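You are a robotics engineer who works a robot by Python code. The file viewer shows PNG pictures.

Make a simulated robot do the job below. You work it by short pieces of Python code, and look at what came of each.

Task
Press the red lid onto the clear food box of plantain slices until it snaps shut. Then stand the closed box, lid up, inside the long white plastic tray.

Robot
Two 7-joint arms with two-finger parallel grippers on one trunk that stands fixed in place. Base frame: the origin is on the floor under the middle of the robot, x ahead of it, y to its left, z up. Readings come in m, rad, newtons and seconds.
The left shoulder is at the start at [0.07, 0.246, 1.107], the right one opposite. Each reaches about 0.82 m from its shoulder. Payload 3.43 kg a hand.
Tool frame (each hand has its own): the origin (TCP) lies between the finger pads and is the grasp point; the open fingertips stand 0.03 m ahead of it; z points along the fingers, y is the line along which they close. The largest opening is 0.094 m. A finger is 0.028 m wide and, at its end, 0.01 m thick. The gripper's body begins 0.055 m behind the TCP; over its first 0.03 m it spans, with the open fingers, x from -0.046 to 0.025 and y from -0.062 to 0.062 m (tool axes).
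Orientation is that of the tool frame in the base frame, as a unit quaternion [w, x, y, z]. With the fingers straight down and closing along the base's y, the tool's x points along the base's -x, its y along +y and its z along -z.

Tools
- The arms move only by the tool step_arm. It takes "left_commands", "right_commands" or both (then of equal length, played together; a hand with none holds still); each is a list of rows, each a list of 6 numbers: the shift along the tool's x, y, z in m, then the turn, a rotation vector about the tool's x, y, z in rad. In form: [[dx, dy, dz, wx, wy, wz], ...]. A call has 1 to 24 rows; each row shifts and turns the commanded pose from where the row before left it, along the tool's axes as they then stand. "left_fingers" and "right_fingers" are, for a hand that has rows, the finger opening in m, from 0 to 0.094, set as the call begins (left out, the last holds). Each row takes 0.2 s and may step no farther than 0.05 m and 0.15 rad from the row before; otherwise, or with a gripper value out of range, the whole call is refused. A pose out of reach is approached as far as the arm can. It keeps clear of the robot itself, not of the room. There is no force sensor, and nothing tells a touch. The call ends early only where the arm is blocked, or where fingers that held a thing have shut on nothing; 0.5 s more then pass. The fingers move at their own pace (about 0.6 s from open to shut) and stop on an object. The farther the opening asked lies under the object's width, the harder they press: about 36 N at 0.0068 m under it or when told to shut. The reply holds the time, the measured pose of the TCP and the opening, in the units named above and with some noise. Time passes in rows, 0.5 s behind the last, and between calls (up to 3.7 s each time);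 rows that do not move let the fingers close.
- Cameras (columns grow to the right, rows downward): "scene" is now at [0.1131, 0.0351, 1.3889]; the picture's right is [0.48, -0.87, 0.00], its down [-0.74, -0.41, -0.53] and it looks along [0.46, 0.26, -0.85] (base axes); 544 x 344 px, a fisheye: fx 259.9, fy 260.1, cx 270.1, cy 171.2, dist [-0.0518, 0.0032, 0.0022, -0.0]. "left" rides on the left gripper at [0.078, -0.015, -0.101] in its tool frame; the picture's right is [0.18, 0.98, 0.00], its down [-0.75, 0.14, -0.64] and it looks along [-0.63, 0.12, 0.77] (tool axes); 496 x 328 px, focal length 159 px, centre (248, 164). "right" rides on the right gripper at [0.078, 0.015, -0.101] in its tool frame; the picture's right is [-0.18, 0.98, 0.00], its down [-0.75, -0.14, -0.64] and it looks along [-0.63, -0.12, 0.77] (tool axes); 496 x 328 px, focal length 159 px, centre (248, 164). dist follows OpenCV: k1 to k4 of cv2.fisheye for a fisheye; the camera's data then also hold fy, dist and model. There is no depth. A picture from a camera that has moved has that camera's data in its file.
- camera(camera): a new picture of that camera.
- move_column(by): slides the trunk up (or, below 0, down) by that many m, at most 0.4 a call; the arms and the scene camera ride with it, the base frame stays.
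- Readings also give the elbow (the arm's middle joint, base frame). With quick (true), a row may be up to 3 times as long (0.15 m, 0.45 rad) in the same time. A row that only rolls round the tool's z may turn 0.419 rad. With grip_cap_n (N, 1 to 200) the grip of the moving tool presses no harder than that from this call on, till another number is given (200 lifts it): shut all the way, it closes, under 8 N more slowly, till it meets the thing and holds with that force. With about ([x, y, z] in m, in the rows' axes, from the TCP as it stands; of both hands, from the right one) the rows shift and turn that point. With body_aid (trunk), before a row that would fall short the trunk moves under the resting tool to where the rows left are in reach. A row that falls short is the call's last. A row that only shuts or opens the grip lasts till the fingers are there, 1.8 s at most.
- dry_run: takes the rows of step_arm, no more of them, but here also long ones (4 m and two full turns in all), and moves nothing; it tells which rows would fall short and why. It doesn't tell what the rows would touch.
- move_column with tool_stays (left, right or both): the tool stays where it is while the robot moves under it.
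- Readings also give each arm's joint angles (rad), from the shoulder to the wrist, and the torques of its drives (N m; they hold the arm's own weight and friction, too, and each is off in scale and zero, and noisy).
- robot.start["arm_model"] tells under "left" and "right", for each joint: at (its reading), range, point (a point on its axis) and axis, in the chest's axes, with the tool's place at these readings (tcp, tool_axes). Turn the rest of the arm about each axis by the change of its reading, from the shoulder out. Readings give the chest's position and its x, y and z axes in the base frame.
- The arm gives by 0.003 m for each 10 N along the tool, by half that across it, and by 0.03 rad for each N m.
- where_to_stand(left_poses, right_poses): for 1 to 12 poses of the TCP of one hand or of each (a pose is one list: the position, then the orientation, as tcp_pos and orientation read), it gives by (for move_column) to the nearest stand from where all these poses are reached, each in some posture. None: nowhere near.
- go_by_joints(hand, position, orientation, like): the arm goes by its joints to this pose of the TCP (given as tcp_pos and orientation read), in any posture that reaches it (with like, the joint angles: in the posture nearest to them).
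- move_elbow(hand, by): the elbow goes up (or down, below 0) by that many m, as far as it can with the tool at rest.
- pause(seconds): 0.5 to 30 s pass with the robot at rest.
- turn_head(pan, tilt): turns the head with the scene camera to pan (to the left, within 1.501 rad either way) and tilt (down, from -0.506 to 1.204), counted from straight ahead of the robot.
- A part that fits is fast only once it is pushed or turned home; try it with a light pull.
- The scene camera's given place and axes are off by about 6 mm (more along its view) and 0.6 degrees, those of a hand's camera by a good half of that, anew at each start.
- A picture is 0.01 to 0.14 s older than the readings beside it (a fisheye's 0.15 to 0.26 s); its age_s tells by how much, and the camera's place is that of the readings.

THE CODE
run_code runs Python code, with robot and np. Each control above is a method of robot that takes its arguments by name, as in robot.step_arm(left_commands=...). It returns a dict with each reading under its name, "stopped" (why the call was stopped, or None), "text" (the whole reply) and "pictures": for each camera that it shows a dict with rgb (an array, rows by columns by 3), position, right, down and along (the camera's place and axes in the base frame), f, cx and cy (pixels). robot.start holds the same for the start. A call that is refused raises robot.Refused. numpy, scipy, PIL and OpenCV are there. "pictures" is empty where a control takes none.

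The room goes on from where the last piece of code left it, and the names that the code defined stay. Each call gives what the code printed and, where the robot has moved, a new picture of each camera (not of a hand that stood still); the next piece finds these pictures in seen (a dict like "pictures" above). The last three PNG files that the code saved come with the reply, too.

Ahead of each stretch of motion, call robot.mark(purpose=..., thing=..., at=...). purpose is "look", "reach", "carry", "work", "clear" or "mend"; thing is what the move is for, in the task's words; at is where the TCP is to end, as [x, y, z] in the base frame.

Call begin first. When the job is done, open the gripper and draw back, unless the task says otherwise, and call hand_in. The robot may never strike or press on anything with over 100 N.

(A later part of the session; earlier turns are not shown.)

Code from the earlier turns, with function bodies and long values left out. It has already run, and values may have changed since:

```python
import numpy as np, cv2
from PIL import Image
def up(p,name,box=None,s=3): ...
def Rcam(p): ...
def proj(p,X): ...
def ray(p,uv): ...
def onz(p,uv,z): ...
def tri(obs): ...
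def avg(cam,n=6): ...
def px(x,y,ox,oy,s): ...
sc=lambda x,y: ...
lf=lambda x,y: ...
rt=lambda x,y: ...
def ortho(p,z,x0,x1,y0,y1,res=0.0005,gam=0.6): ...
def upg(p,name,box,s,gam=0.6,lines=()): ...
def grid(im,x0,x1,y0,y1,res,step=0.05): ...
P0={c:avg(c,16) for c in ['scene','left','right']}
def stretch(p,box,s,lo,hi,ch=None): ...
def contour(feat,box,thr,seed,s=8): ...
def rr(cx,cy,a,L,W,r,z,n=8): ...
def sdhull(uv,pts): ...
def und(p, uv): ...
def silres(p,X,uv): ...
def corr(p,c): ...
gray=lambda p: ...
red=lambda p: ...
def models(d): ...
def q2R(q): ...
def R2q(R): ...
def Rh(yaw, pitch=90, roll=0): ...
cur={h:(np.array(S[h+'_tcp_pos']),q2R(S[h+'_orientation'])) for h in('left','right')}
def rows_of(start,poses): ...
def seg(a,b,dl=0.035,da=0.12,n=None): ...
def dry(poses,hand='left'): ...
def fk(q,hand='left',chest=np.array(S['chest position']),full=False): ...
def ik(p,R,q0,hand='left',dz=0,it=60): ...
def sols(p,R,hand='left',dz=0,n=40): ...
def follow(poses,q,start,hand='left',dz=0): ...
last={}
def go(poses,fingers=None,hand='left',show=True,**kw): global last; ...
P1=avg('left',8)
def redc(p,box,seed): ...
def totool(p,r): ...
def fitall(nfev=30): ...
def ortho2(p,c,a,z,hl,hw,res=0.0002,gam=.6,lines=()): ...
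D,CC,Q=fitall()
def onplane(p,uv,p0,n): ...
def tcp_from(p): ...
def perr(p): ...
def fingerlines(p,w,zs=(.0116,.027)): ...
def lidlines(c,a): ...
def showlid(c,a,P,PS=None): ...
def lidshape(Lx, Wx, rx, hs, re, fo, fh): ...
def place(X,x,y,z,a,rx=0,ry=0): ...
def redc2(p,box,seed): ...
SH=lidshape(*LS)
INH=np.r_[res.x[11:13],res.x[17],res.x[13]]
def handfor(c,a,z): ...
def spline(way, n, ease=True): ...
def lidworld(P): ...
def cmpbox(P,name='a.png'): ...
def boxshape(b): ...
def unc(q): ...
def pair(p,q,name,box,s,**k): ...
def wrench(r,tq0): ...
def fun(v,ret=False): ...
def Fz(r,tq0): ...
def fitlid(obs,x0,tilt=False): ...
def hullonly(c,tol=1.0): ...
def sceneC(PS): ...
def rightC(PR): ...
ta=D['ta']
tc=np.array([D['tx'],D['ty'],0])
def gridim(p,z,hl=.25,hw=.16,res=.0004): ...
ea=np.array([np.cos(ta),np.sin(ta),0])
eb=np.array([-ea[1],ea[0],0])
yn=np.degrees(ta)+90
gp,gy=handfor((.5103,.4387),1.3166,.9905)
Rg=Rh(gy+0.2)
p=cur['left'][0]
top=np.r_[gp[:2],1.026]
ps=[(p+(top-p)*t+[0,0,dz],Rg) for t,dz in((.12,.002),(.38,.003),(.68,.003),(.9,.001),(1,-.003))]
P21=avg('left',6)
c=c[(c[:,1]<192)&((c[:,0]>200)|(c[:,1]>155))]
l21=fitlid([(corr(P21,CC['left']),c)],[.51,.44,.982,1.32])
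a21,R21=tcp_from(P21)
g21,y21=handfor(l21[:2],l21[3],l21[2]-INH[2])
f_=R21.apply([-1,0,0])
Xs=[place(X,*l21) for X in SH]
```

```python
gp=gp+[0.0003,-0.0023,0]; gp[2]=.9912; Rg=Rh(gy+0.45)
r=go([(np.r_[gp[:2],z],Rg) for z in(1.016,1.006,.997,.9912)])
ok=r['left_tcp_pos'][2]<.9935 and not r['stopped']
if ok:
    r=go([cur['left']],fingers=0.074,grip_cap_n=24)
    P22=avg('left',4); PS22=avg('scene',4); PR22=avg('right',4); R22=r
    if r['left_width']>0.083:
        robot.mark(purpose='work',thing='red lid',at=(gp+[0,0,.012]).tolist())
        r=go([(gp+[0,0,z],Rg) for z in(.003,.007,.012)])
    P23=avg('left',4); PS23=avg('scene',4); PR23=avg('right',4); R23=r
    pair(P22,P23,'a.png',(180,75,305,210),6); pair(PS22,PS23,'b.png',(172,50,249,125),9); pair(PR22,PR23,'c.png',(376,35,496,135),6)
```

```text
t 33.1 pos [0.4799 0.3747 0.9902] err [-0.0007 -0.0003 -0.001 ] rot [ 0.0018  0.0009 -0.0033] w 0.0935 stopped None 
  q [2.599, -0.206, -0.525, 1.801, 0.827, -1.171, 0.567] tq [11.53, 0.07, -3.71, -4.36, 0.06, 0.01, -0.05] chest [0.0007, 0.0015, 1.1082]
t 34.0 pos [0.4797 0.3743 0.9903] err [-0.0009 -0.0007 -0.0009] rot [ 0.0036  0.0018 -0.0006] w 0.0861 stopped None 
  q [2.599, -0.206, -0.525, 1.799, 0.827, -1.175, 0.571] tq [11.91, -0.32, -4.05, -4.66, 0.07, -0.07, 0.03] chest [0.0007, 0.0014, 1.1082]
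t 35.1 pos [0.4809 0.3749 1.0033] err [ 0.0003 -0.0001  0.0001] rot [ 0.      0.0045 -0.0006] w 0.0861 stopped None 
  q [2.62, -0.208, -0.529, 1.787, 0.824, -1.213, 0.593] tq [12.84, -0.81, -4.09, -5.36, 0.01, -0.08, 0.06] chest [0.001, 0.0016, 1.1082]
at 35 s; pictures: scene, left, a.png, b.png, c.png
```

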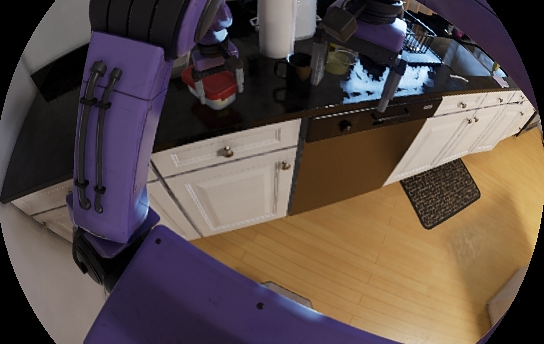

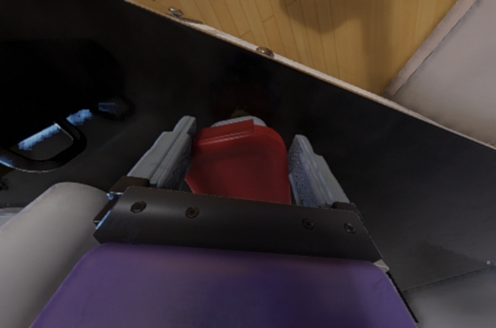

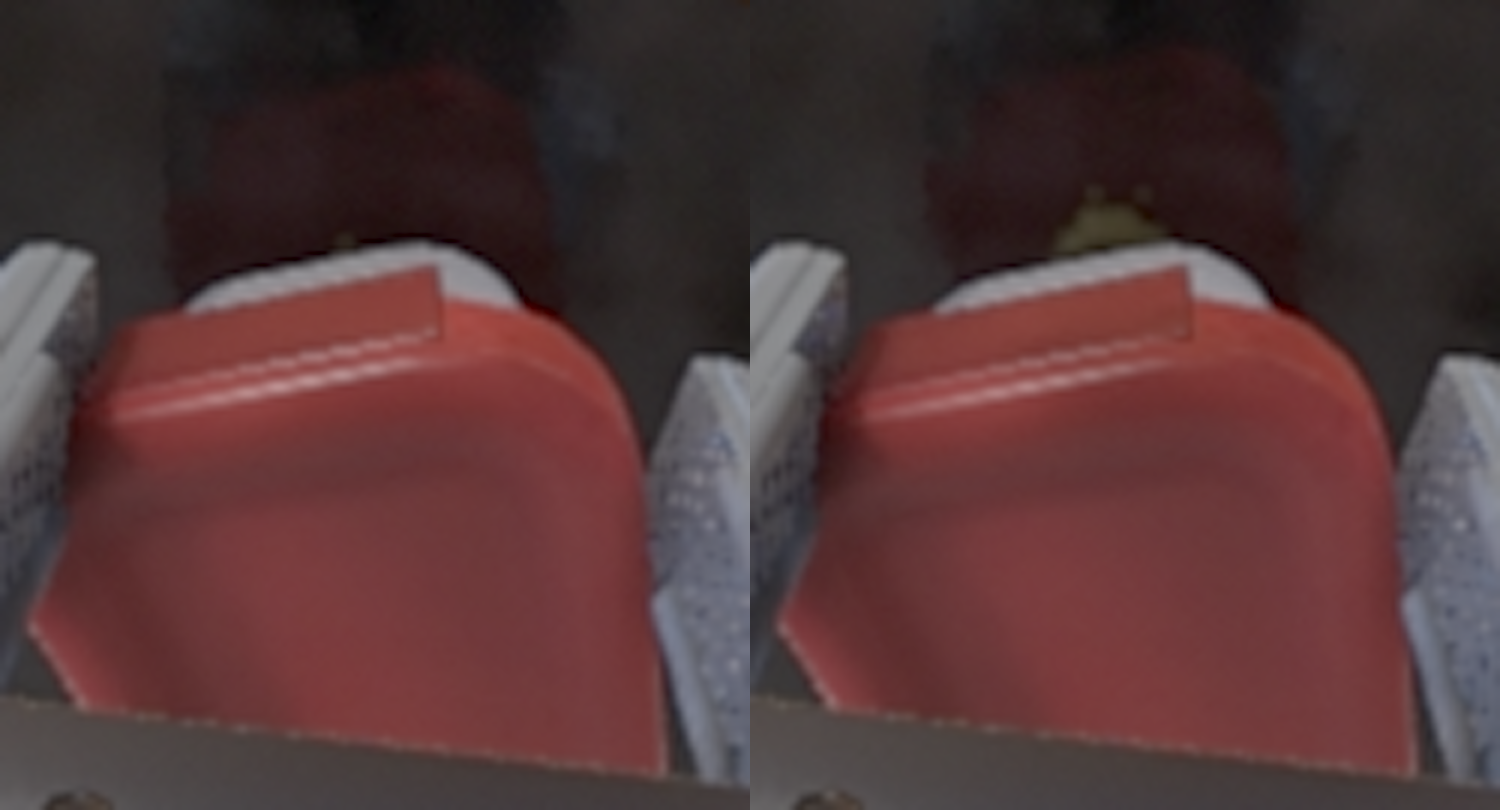

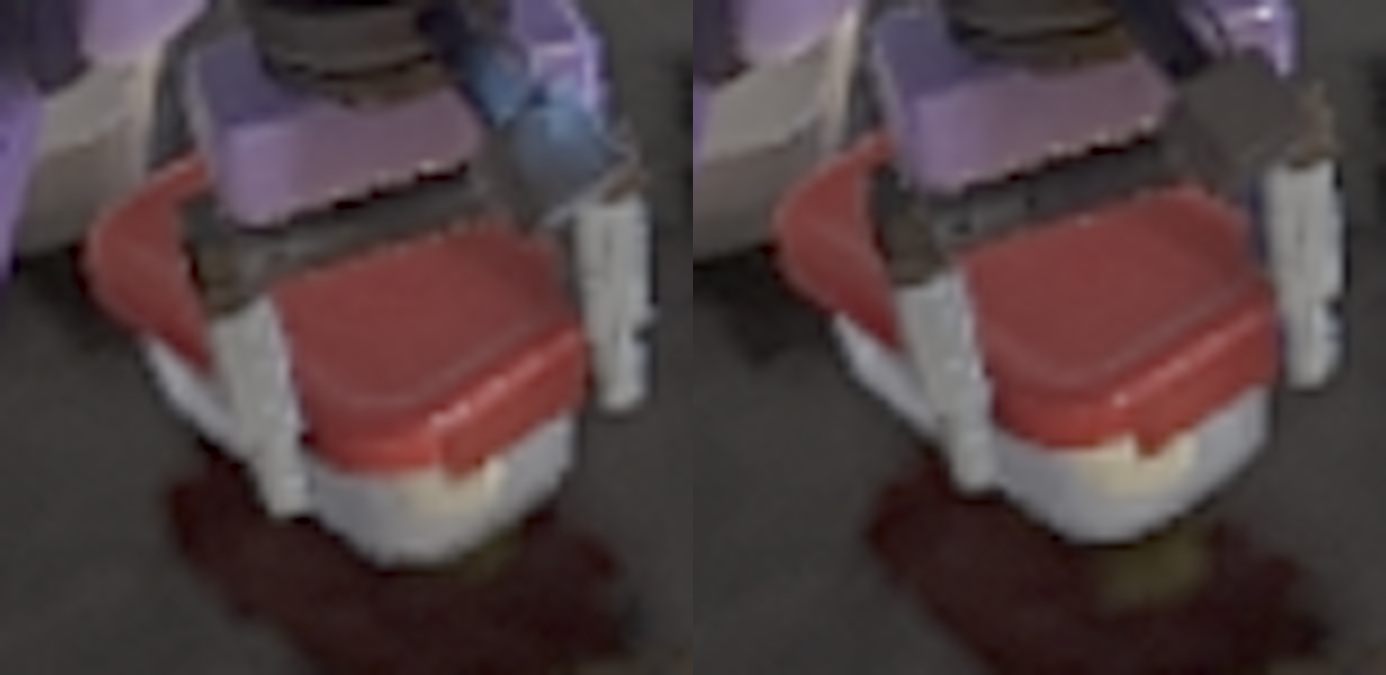

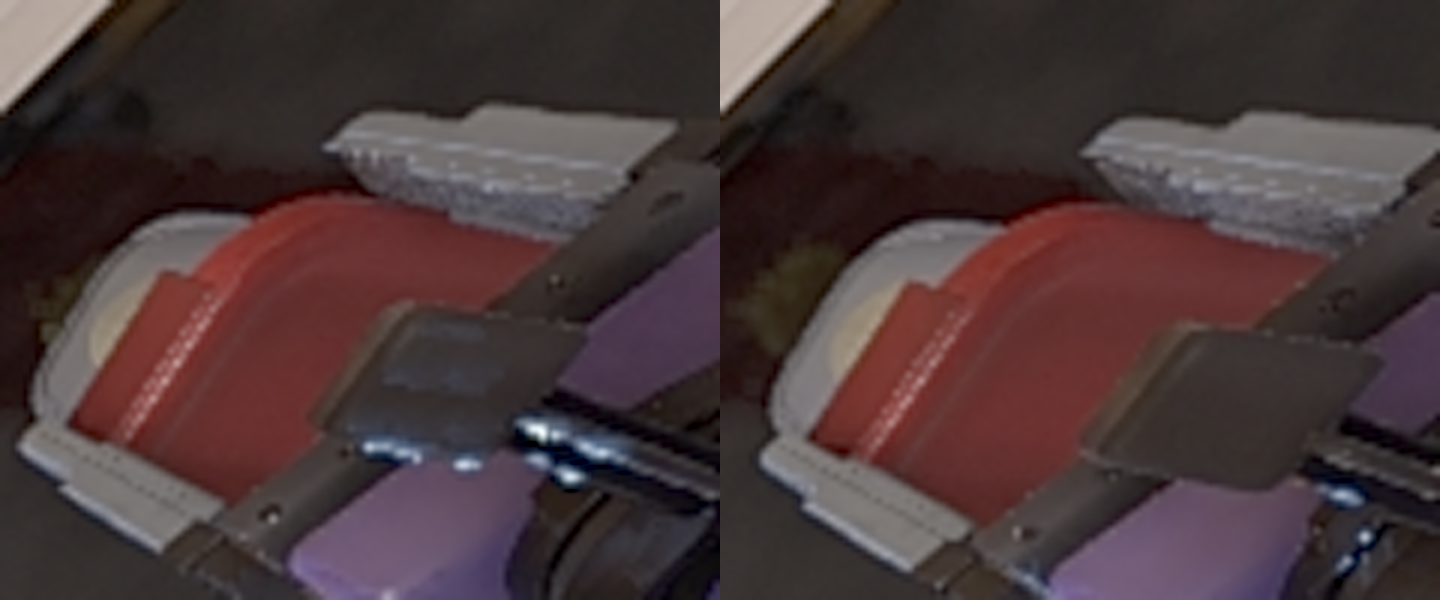

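```python
c_t=tc+ea*.080+eb*(-.007); tp,ty=handfor(c_t,np.radians(yn+3)+INH[3],.995); print(tp,ty)
robot.mark(purpose='carry',thing='closed food box',at=tp.tolist())
z_before=last['chest position'][2]
r=robot.move_column(by=0.07); last=r; print(r['text'])
cur['left']=(cur['left'][0]+[0,0,.07],cur['left'][1])
P24=avg('left',4); print(perr(P24))
pair(P23,P24,'a.png',(180,75,305,210),6)
p=cur['left'][0]
ps=spline([[*p,gy+.45,90],[*(p[:2]+tp[:2])/2,1.077,(gy+ty)/2,90],[*tp[:2],1.066,ty,90]],14)
dry(ps+[(tp,Rh(ty))]);
```

```text
[0.5216 0.6585 0.995 ] 41.079924940308366
time: 36.6
left_tcp_pos: [0.48, 0.3763, 1.0718]
left_orientation: [-0.003, -0.444, 0.896, 0.0]
left_width: 0.0861
left_joint angles: [2.616, -0.208, -0.529, 1.787, 0.827, -1.213, 0.592]
left_joint torques: [12.9, -0.78, -4.43, -5.5, 0.01, -0.09, 0.04]
left_elbow: [0.2358, 0.2013, 1.4129]
right_tcp_pos: [0.419, 0.0701, 1.2546]
right_orientation: [0.001, 0.0, 1.0, 0.001]
right_width: 0.0941
right_joint angles: [2.484, 0.009, 1.232, 1.258, 1.868, 1.99, -2.688]
right_joint torques: [11.21, 4.64, 7.1, -7.43, 0.0, -0.04, -0.09]
right_elbow: [0.2561, -0.2202, 1.399]
trunk travel left (down, up): [-0.757, 0.083]
chest position: [0.0007, 0.0006, 1.178]
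chest axes: [[1.0, 0.0, -0.0006], [0.0, 1.0, -0.0003], [0.0006, 0.0003, 1.0]]
head pan, tilt: [0.504, 1.012]
(array([-0.0006, -0.0005, -0.0008]), array([ 0.0009,  0.0043, -0.0025]))
every row is in reach
at 37 s; pictures: scene, right, left, a.png
```

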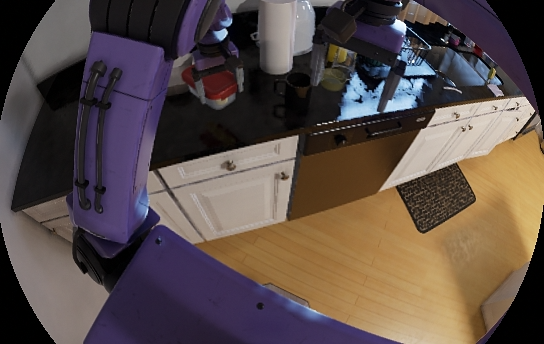

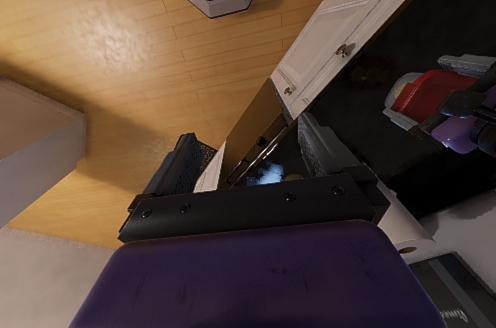

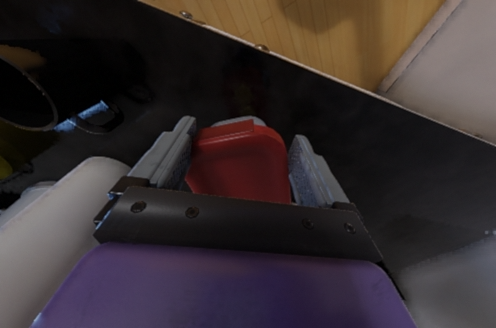

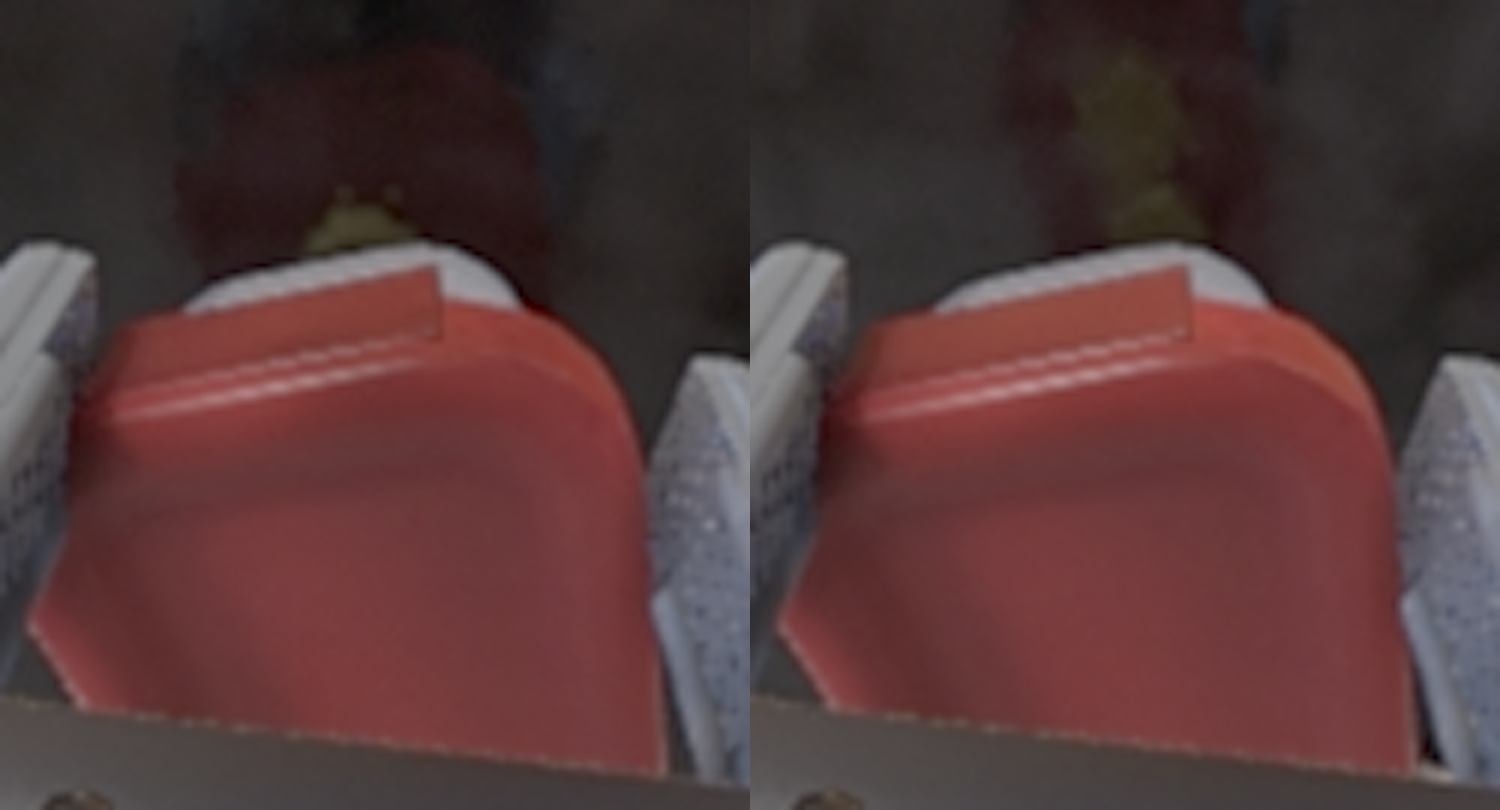

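```python
r=go(ps,grip_cap_n=30); R25=r
P25=avg('left',6); print(perr(P25)); PS25=avg('scene',4); PR25=avg('right',4)
def trayring(a0,a1,b0,b1,r_,z): c=tc+ea*(a0+a1)/2+eb*(b0+b1)/2; return rr(c[0],c[1],ta,a1-a0,b1-b0,r_,z)
TR=[trayring(-.189,.189,-.107,.097,.03,.969),trayring(-.177,.177,-.092,.083,.02,.92)]
Image.fromarray(gridim(corr(P25,CC['left']),.969)).save('a.png')
W_=lidworld(P25); print('lid a,b range',[( (W_[0]-tc)@e).min() for e in(ea,eb)],[((W_[0]-tc)@e).max() for e in(ea,eb)])
upg(corr(PR25,CC['right']),'b.png',(380,40,496,200),7,lines=TR);
```

```text
t 40.0 pos [0.5219 0.6578 1.067 ] err [ 0.0003 -0.0007  0.001 ] rot [-0.0019 -0.0007 -0.0058] w 0.086 stopped None 
  q [2.087, 0.595, -0.574, 0.564, 0.782, -1.74, 0.445] tq [14.23, -5.3, -1.27, -6.5, 0.02, 0.01, -0.01] chest [0.0009, 0.0003, 1.1769]
(array([ 0.001 , -0.0017,  0.0003]), array([-0.003 , -0.0003, -0.005 ]))
lid a,b range [np.float64(0.011488455919369103), np.float64(-0.09469059741156344)] [np.float64(0.15315973382703896), np.float64(0.08033989273685828)]
at 40 s; pictures: scene, left, a.png, b.png
```

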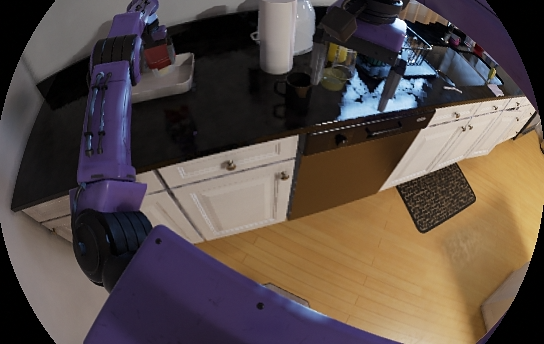

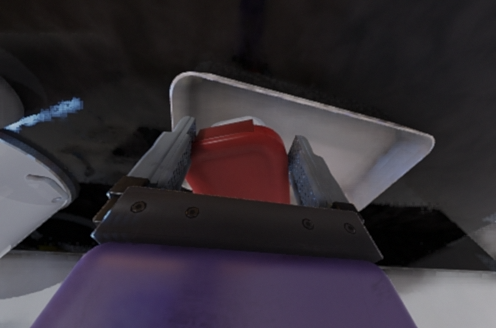

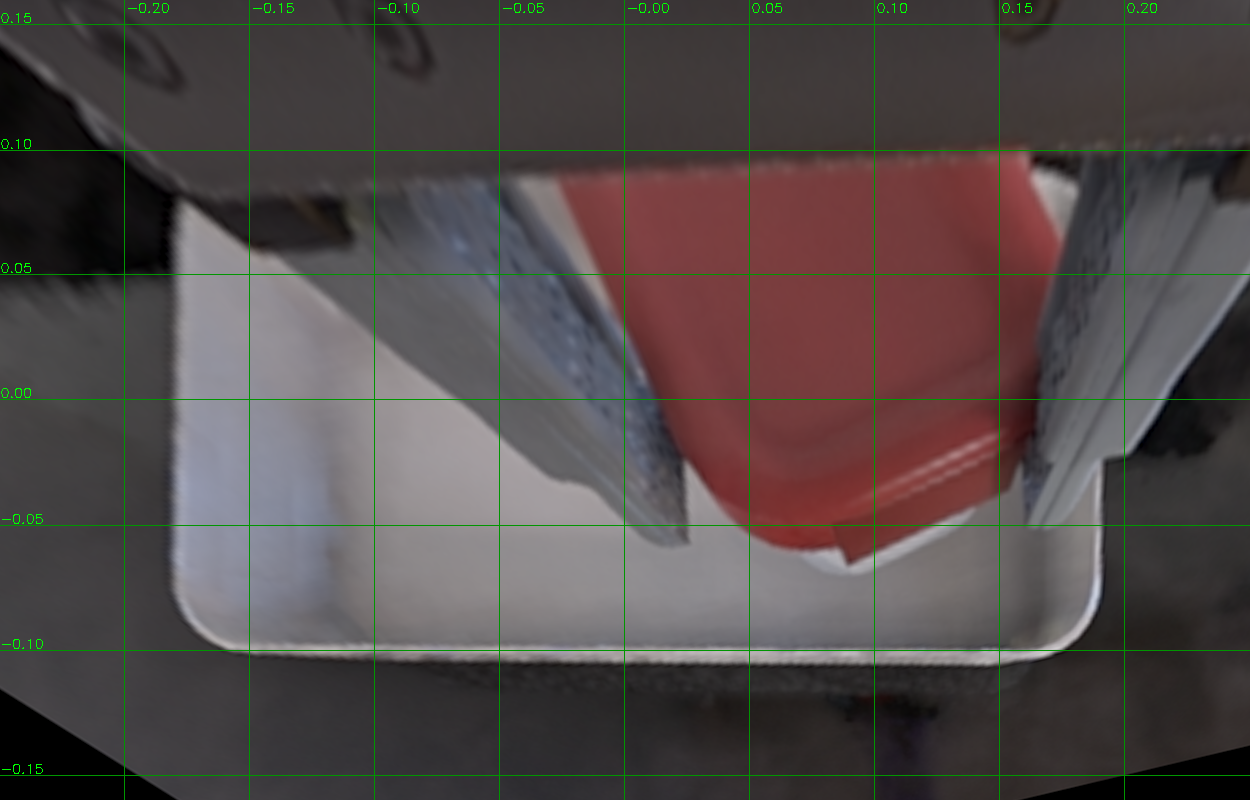

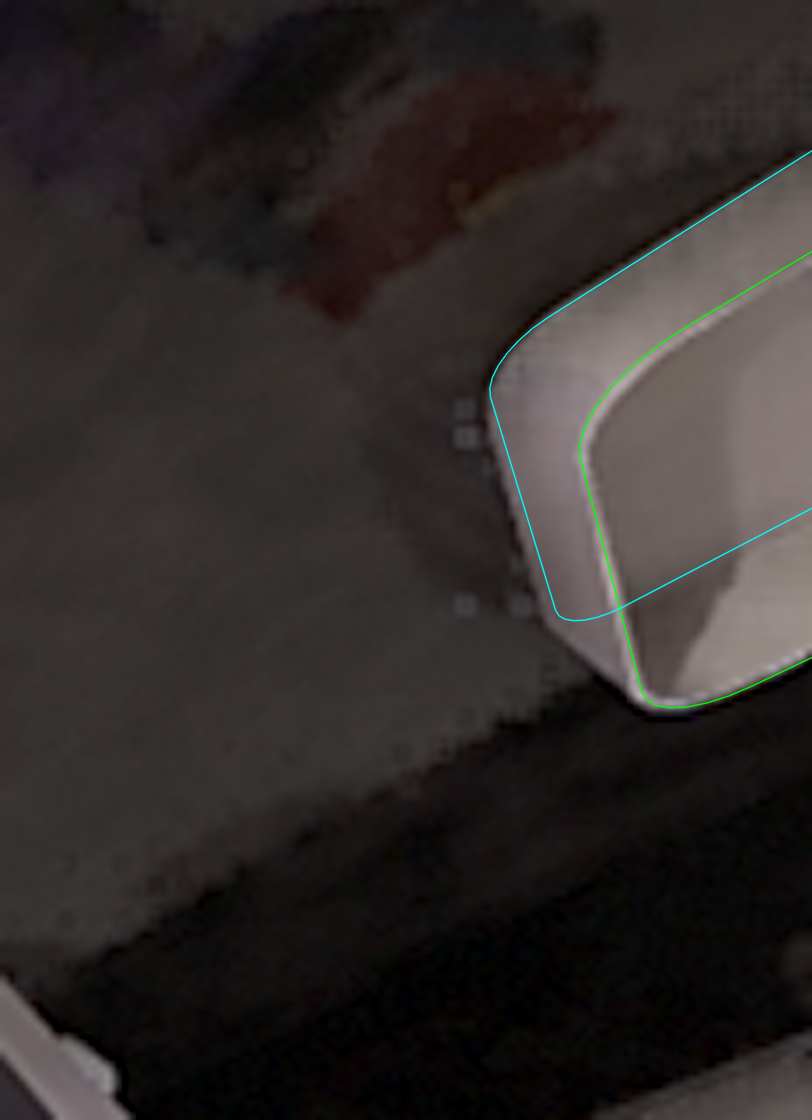

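```python
tp2=tp+eb*.003; Rt_=Rh(ty)
ps=[(np.r_[(tp+(tp2-tp)*t)[:2],z],Rt_) for t,z in((.3,1.061),(.7,1.05),(1,1.036),(1,1.022),(1,1.011),(1,1.003),(1,.998),(1,.995),(1,.993))]
d=dry(ps)
if 'every row' in d['text']:
    r=go(ps); print(Fz(r,np.array(R25['left_joint torques'])))
    P26=avg('left',6); print(perr(P26)); PS26=avg('scene',4); PR26=avg('right',4)
    pair(P25,P26,'a.png',(140,50,340,210),4); pair(PS25,PS26,'b.png',(120,20,205,110),8); pair(PR25,PR26,'c.png',(420,40,496,160),7)
```

```text
every row is in reach
t 42.2 pos [0.5239 0.6604 0.9945] err [-0.0001  0.0001  0.0015] rot [ 0.0077 -0.0035 -0.002 ] w 0.086 stopped None 
  q [1.96, 0.607, -0.538, 0.593, 0.761, -1.566, 0.356] tq [13.06, -3.86, -0.51, -4.54, 0.25, -0.02, -0.05] chest [0.0003, -0.0008, 1.1765]
4.244469231155375
(array([-0.0007,  0.0019,  0.0011]), array([ 0.005 , -0.0013, -0.0057]))
at 42 s; pictures: scene, left, a.png, b.png, c.png
```

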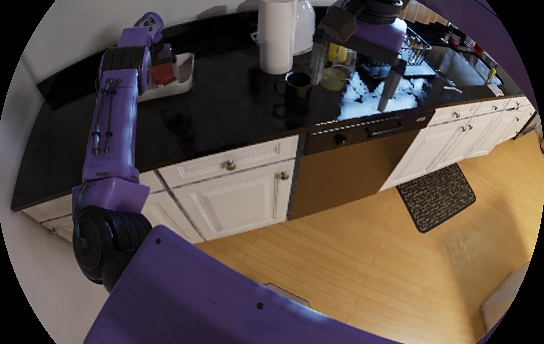

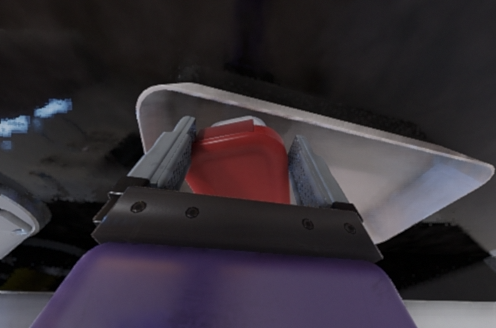

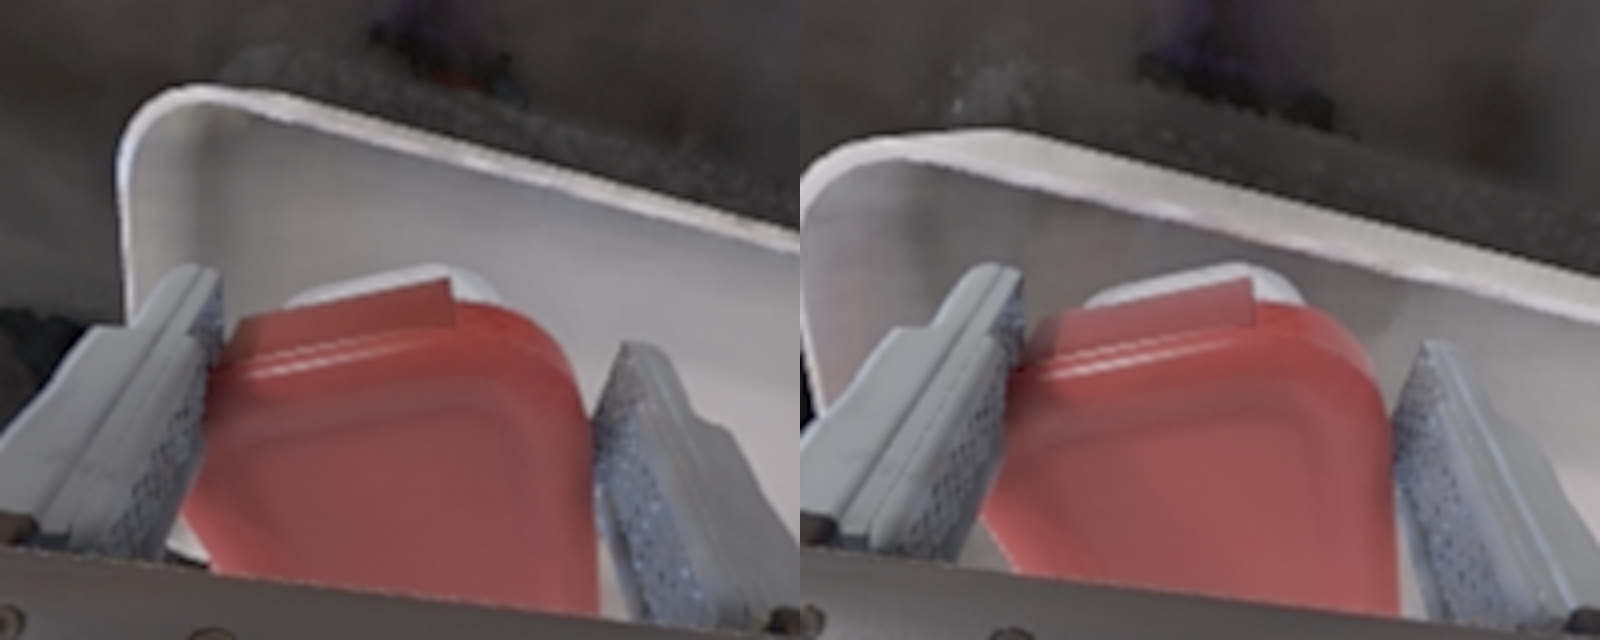

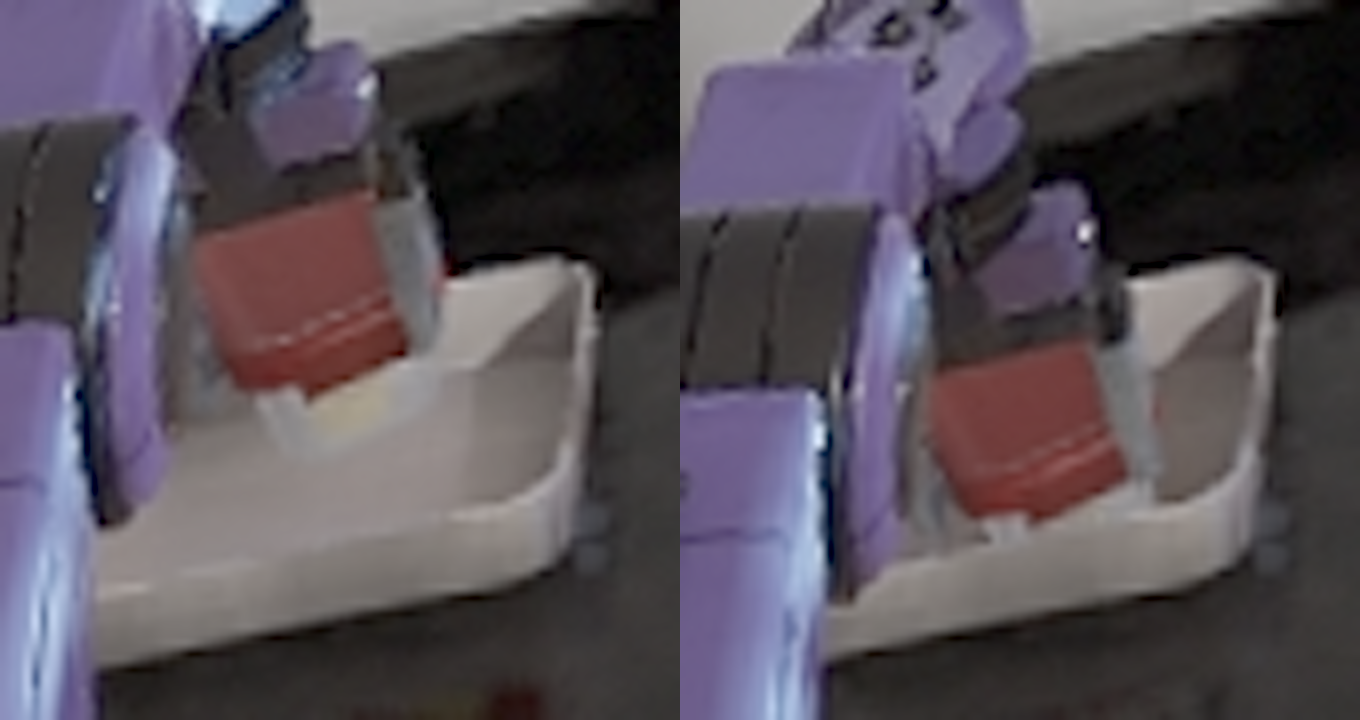

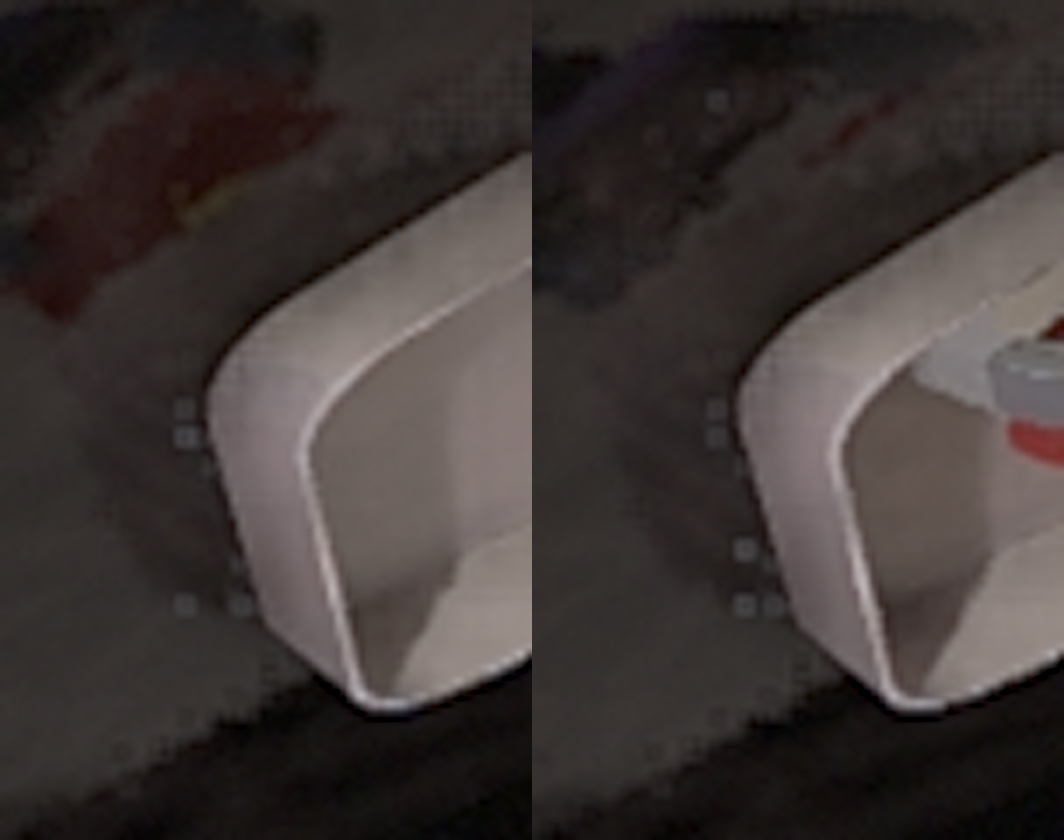

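```python
end=np.array([.46,.585,1.13])
robot.mark(purpose='clear',thing='closed food box',at=end.tolist())
b0=np.r_[tp2[:2],0]; fw=eb
ps=[(b0+[0,0,.9938],Rt_),(b0+[0,0,.9943],Rt_),(b0-fw*.001+[0,0,.995],Rt_),(b0-fw*.002+[0,0,1.001],Rt_),(b0-fw*.003+[0,0,1.014],Rt_),(b0-fw*.005+[0,0,1.034],Rt_)]
ps+=spline([[*ps[-1][0],ty,90],[*(b0-fw*.025+[0,0,1.085]),ty,90],[*end,ty,90]],6,ease=False)
r=go(ps,fingers=0.094)
P27=avg('left',6); PS27=avg('scene',4); PR27=avg('right',4)
q=corr(P27,CC['left'])
c0=proj(q,c_t+[0,0,.985])[0].astype(int); c=redc2(P27,(150,90,330,208),tuple(c0)); c=c[(c[:,1]<190)&(sdhull(c,c)>-1.5)]
l27=fitlid([(q,c)],[c_t[0],c_t[1],.985,np.radians(ty)+INH[3]],True); print((np.r_[l27[:2],0]-tc)@ea,(np.r_[l27[:2],0]-tc)@eb)
upg(q,'a.png',(150,90,420,215),5,lines=TR[:1]); upg(PS27,'b.png',(70,0,400,150),4); upg(PR27,'c.png',(400,40,496,170),7);
```

```text
t 45.4 pos [0.4593 0.5863 1.1292] err [-0.0007  0.0013 -0.0008] rot [ 0.007  -0.0016 -0.002 ] w 0.0938 stopped None 
  q [2.553, 0.264, -0.773, 1.288, 0.677, -1.496, 0.293] tq [11.04, -5.78, -1.57, -6.07, 0.12, -0.11, 0.05] chest [-0.0002, 0.0002, 1.178]
lid [ 0.5604  0.7039  1.0071  1.1082  0.2454 -0.1671] [0.0014 0.0024 0.0051 0.0144 0.0584 0.0511] 1.254745029982132
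0.08548617834205859 -0.014601111207951425
at 45 s; pictures: scene, left, a.png, b.png, c.png
```

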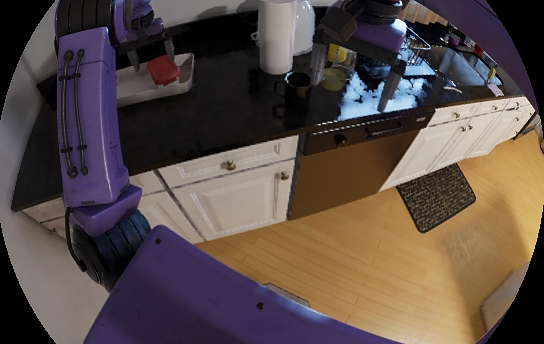

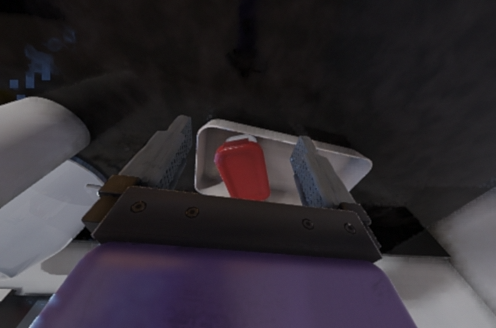

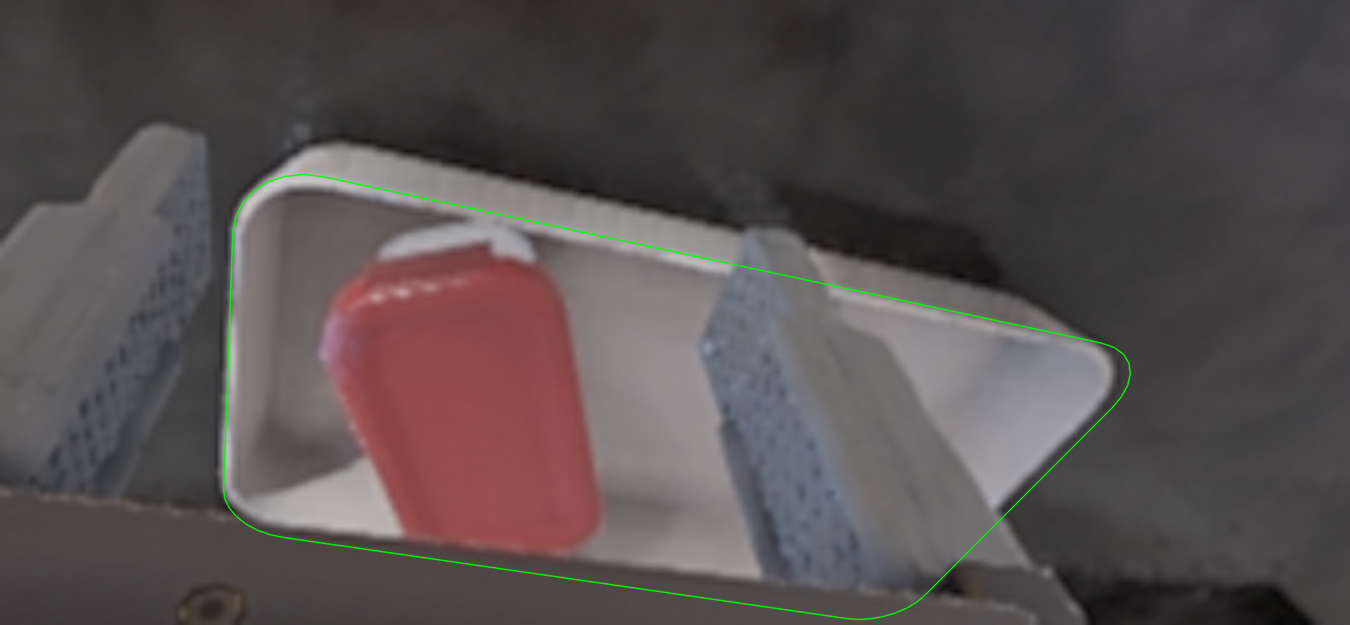

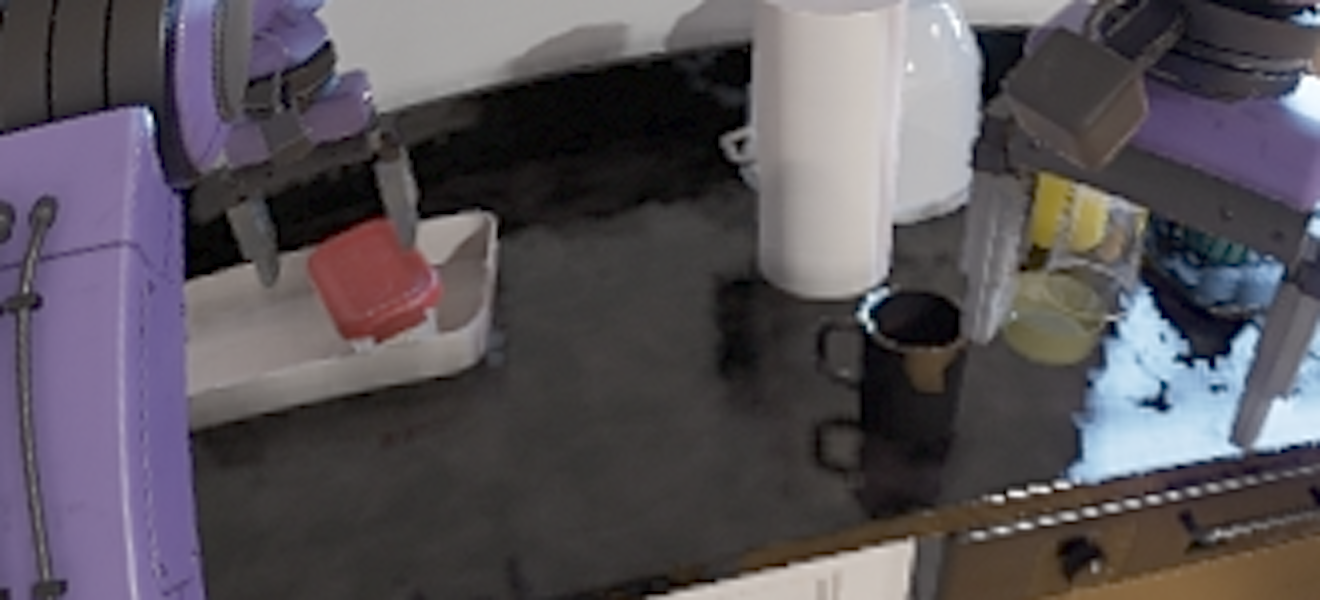

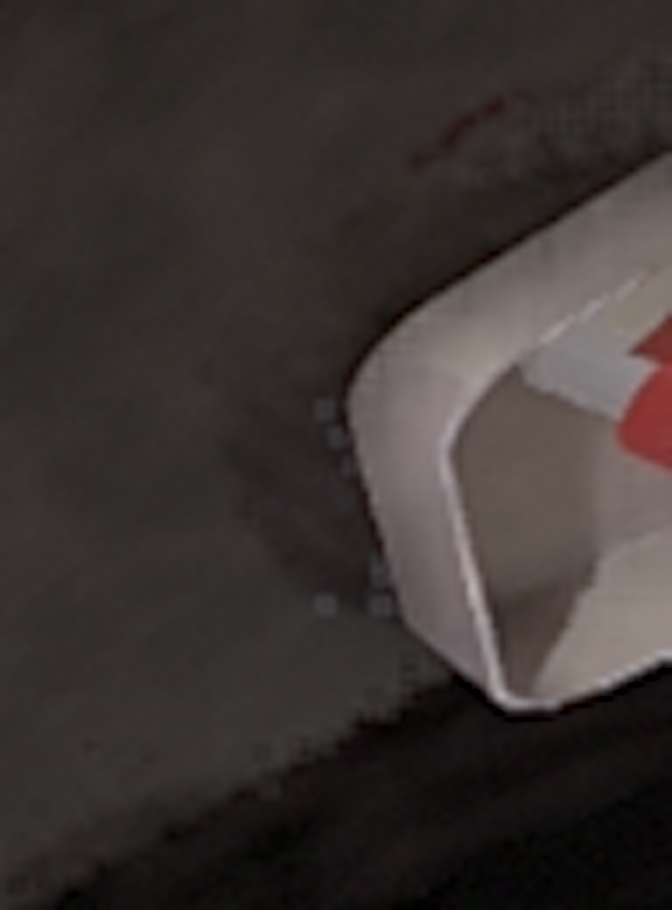

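```python
W_=lidworld(P26); Ls=[W_[0][:32],W_[0][64:96]]
c=contour(red(P27)-P27['f32'][...,2],(205,130,280,205),34,tuple(c0)); c=c[(c[:,1]<194)&(sdhull(c,c)>-1.0)]
c2=hullonly(contour(red(PS27)-PS27['f32'][...,2],(142,50,185,90),30,(162,70)))
l27=fitlid([(q,c),(corr(PS27,CC['scene']),c2)],[c_t[0],c_t[1],.985,np.radians(ty)+INH[3]],True)
upg(q,'a.png',(190,115,300,205),9,lines=Ls); upg(corr(PS27,CC['scene']),'b.png',(130,40,205,105),13,lines=Ls);
```

```text
lid [ 0.5673  0.7149  0.9868  1.1113  0.0639 -0.0135] [0.0005 0.0006 0.0008 0.0063 0.0161 0.0078] 0.7540479340205302
at 45 s; pictures: a.png, b.png
```

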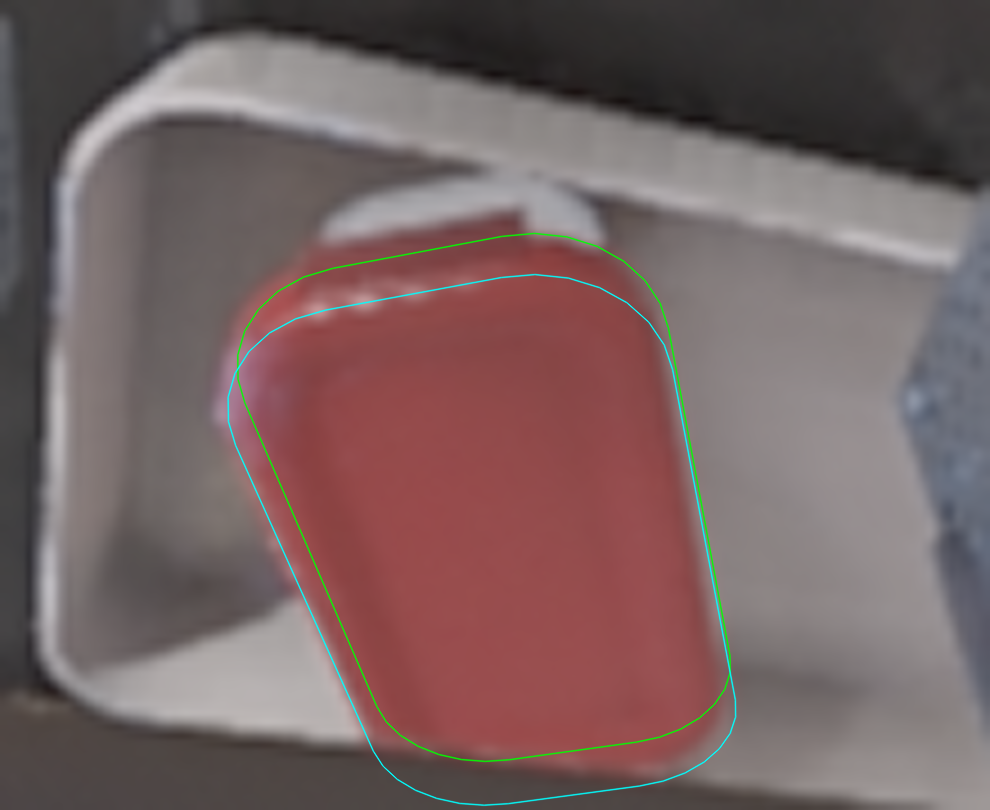

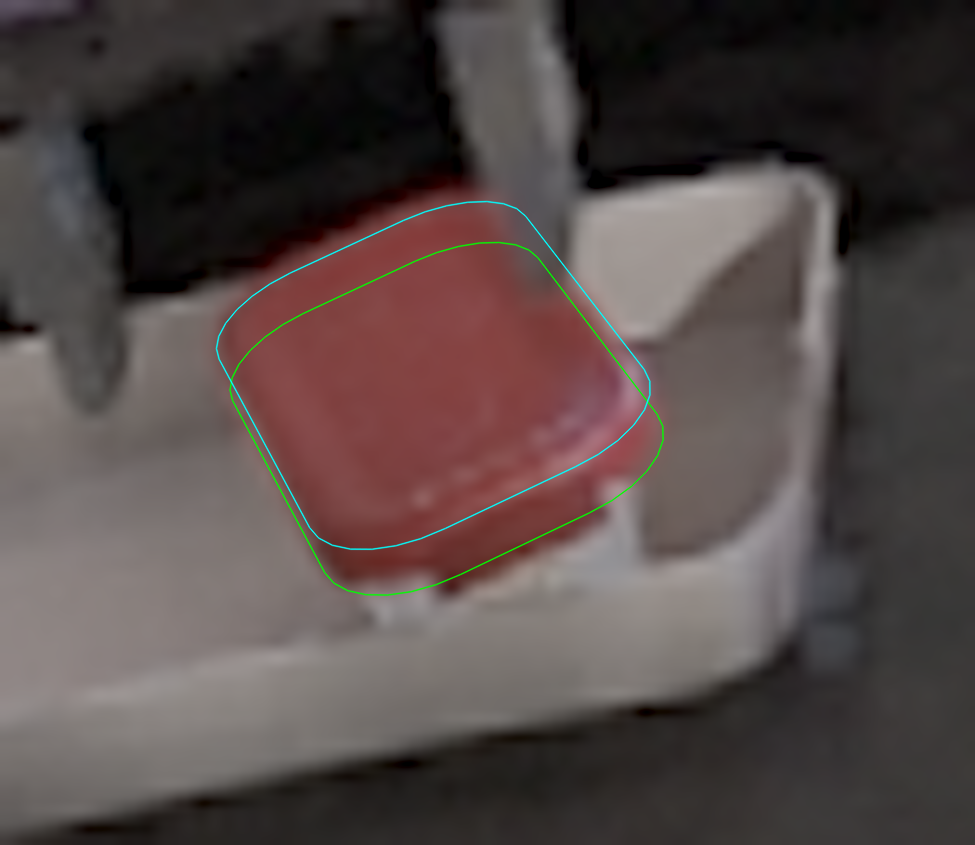

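Request:
hand_in()

```text
Handed in.
```

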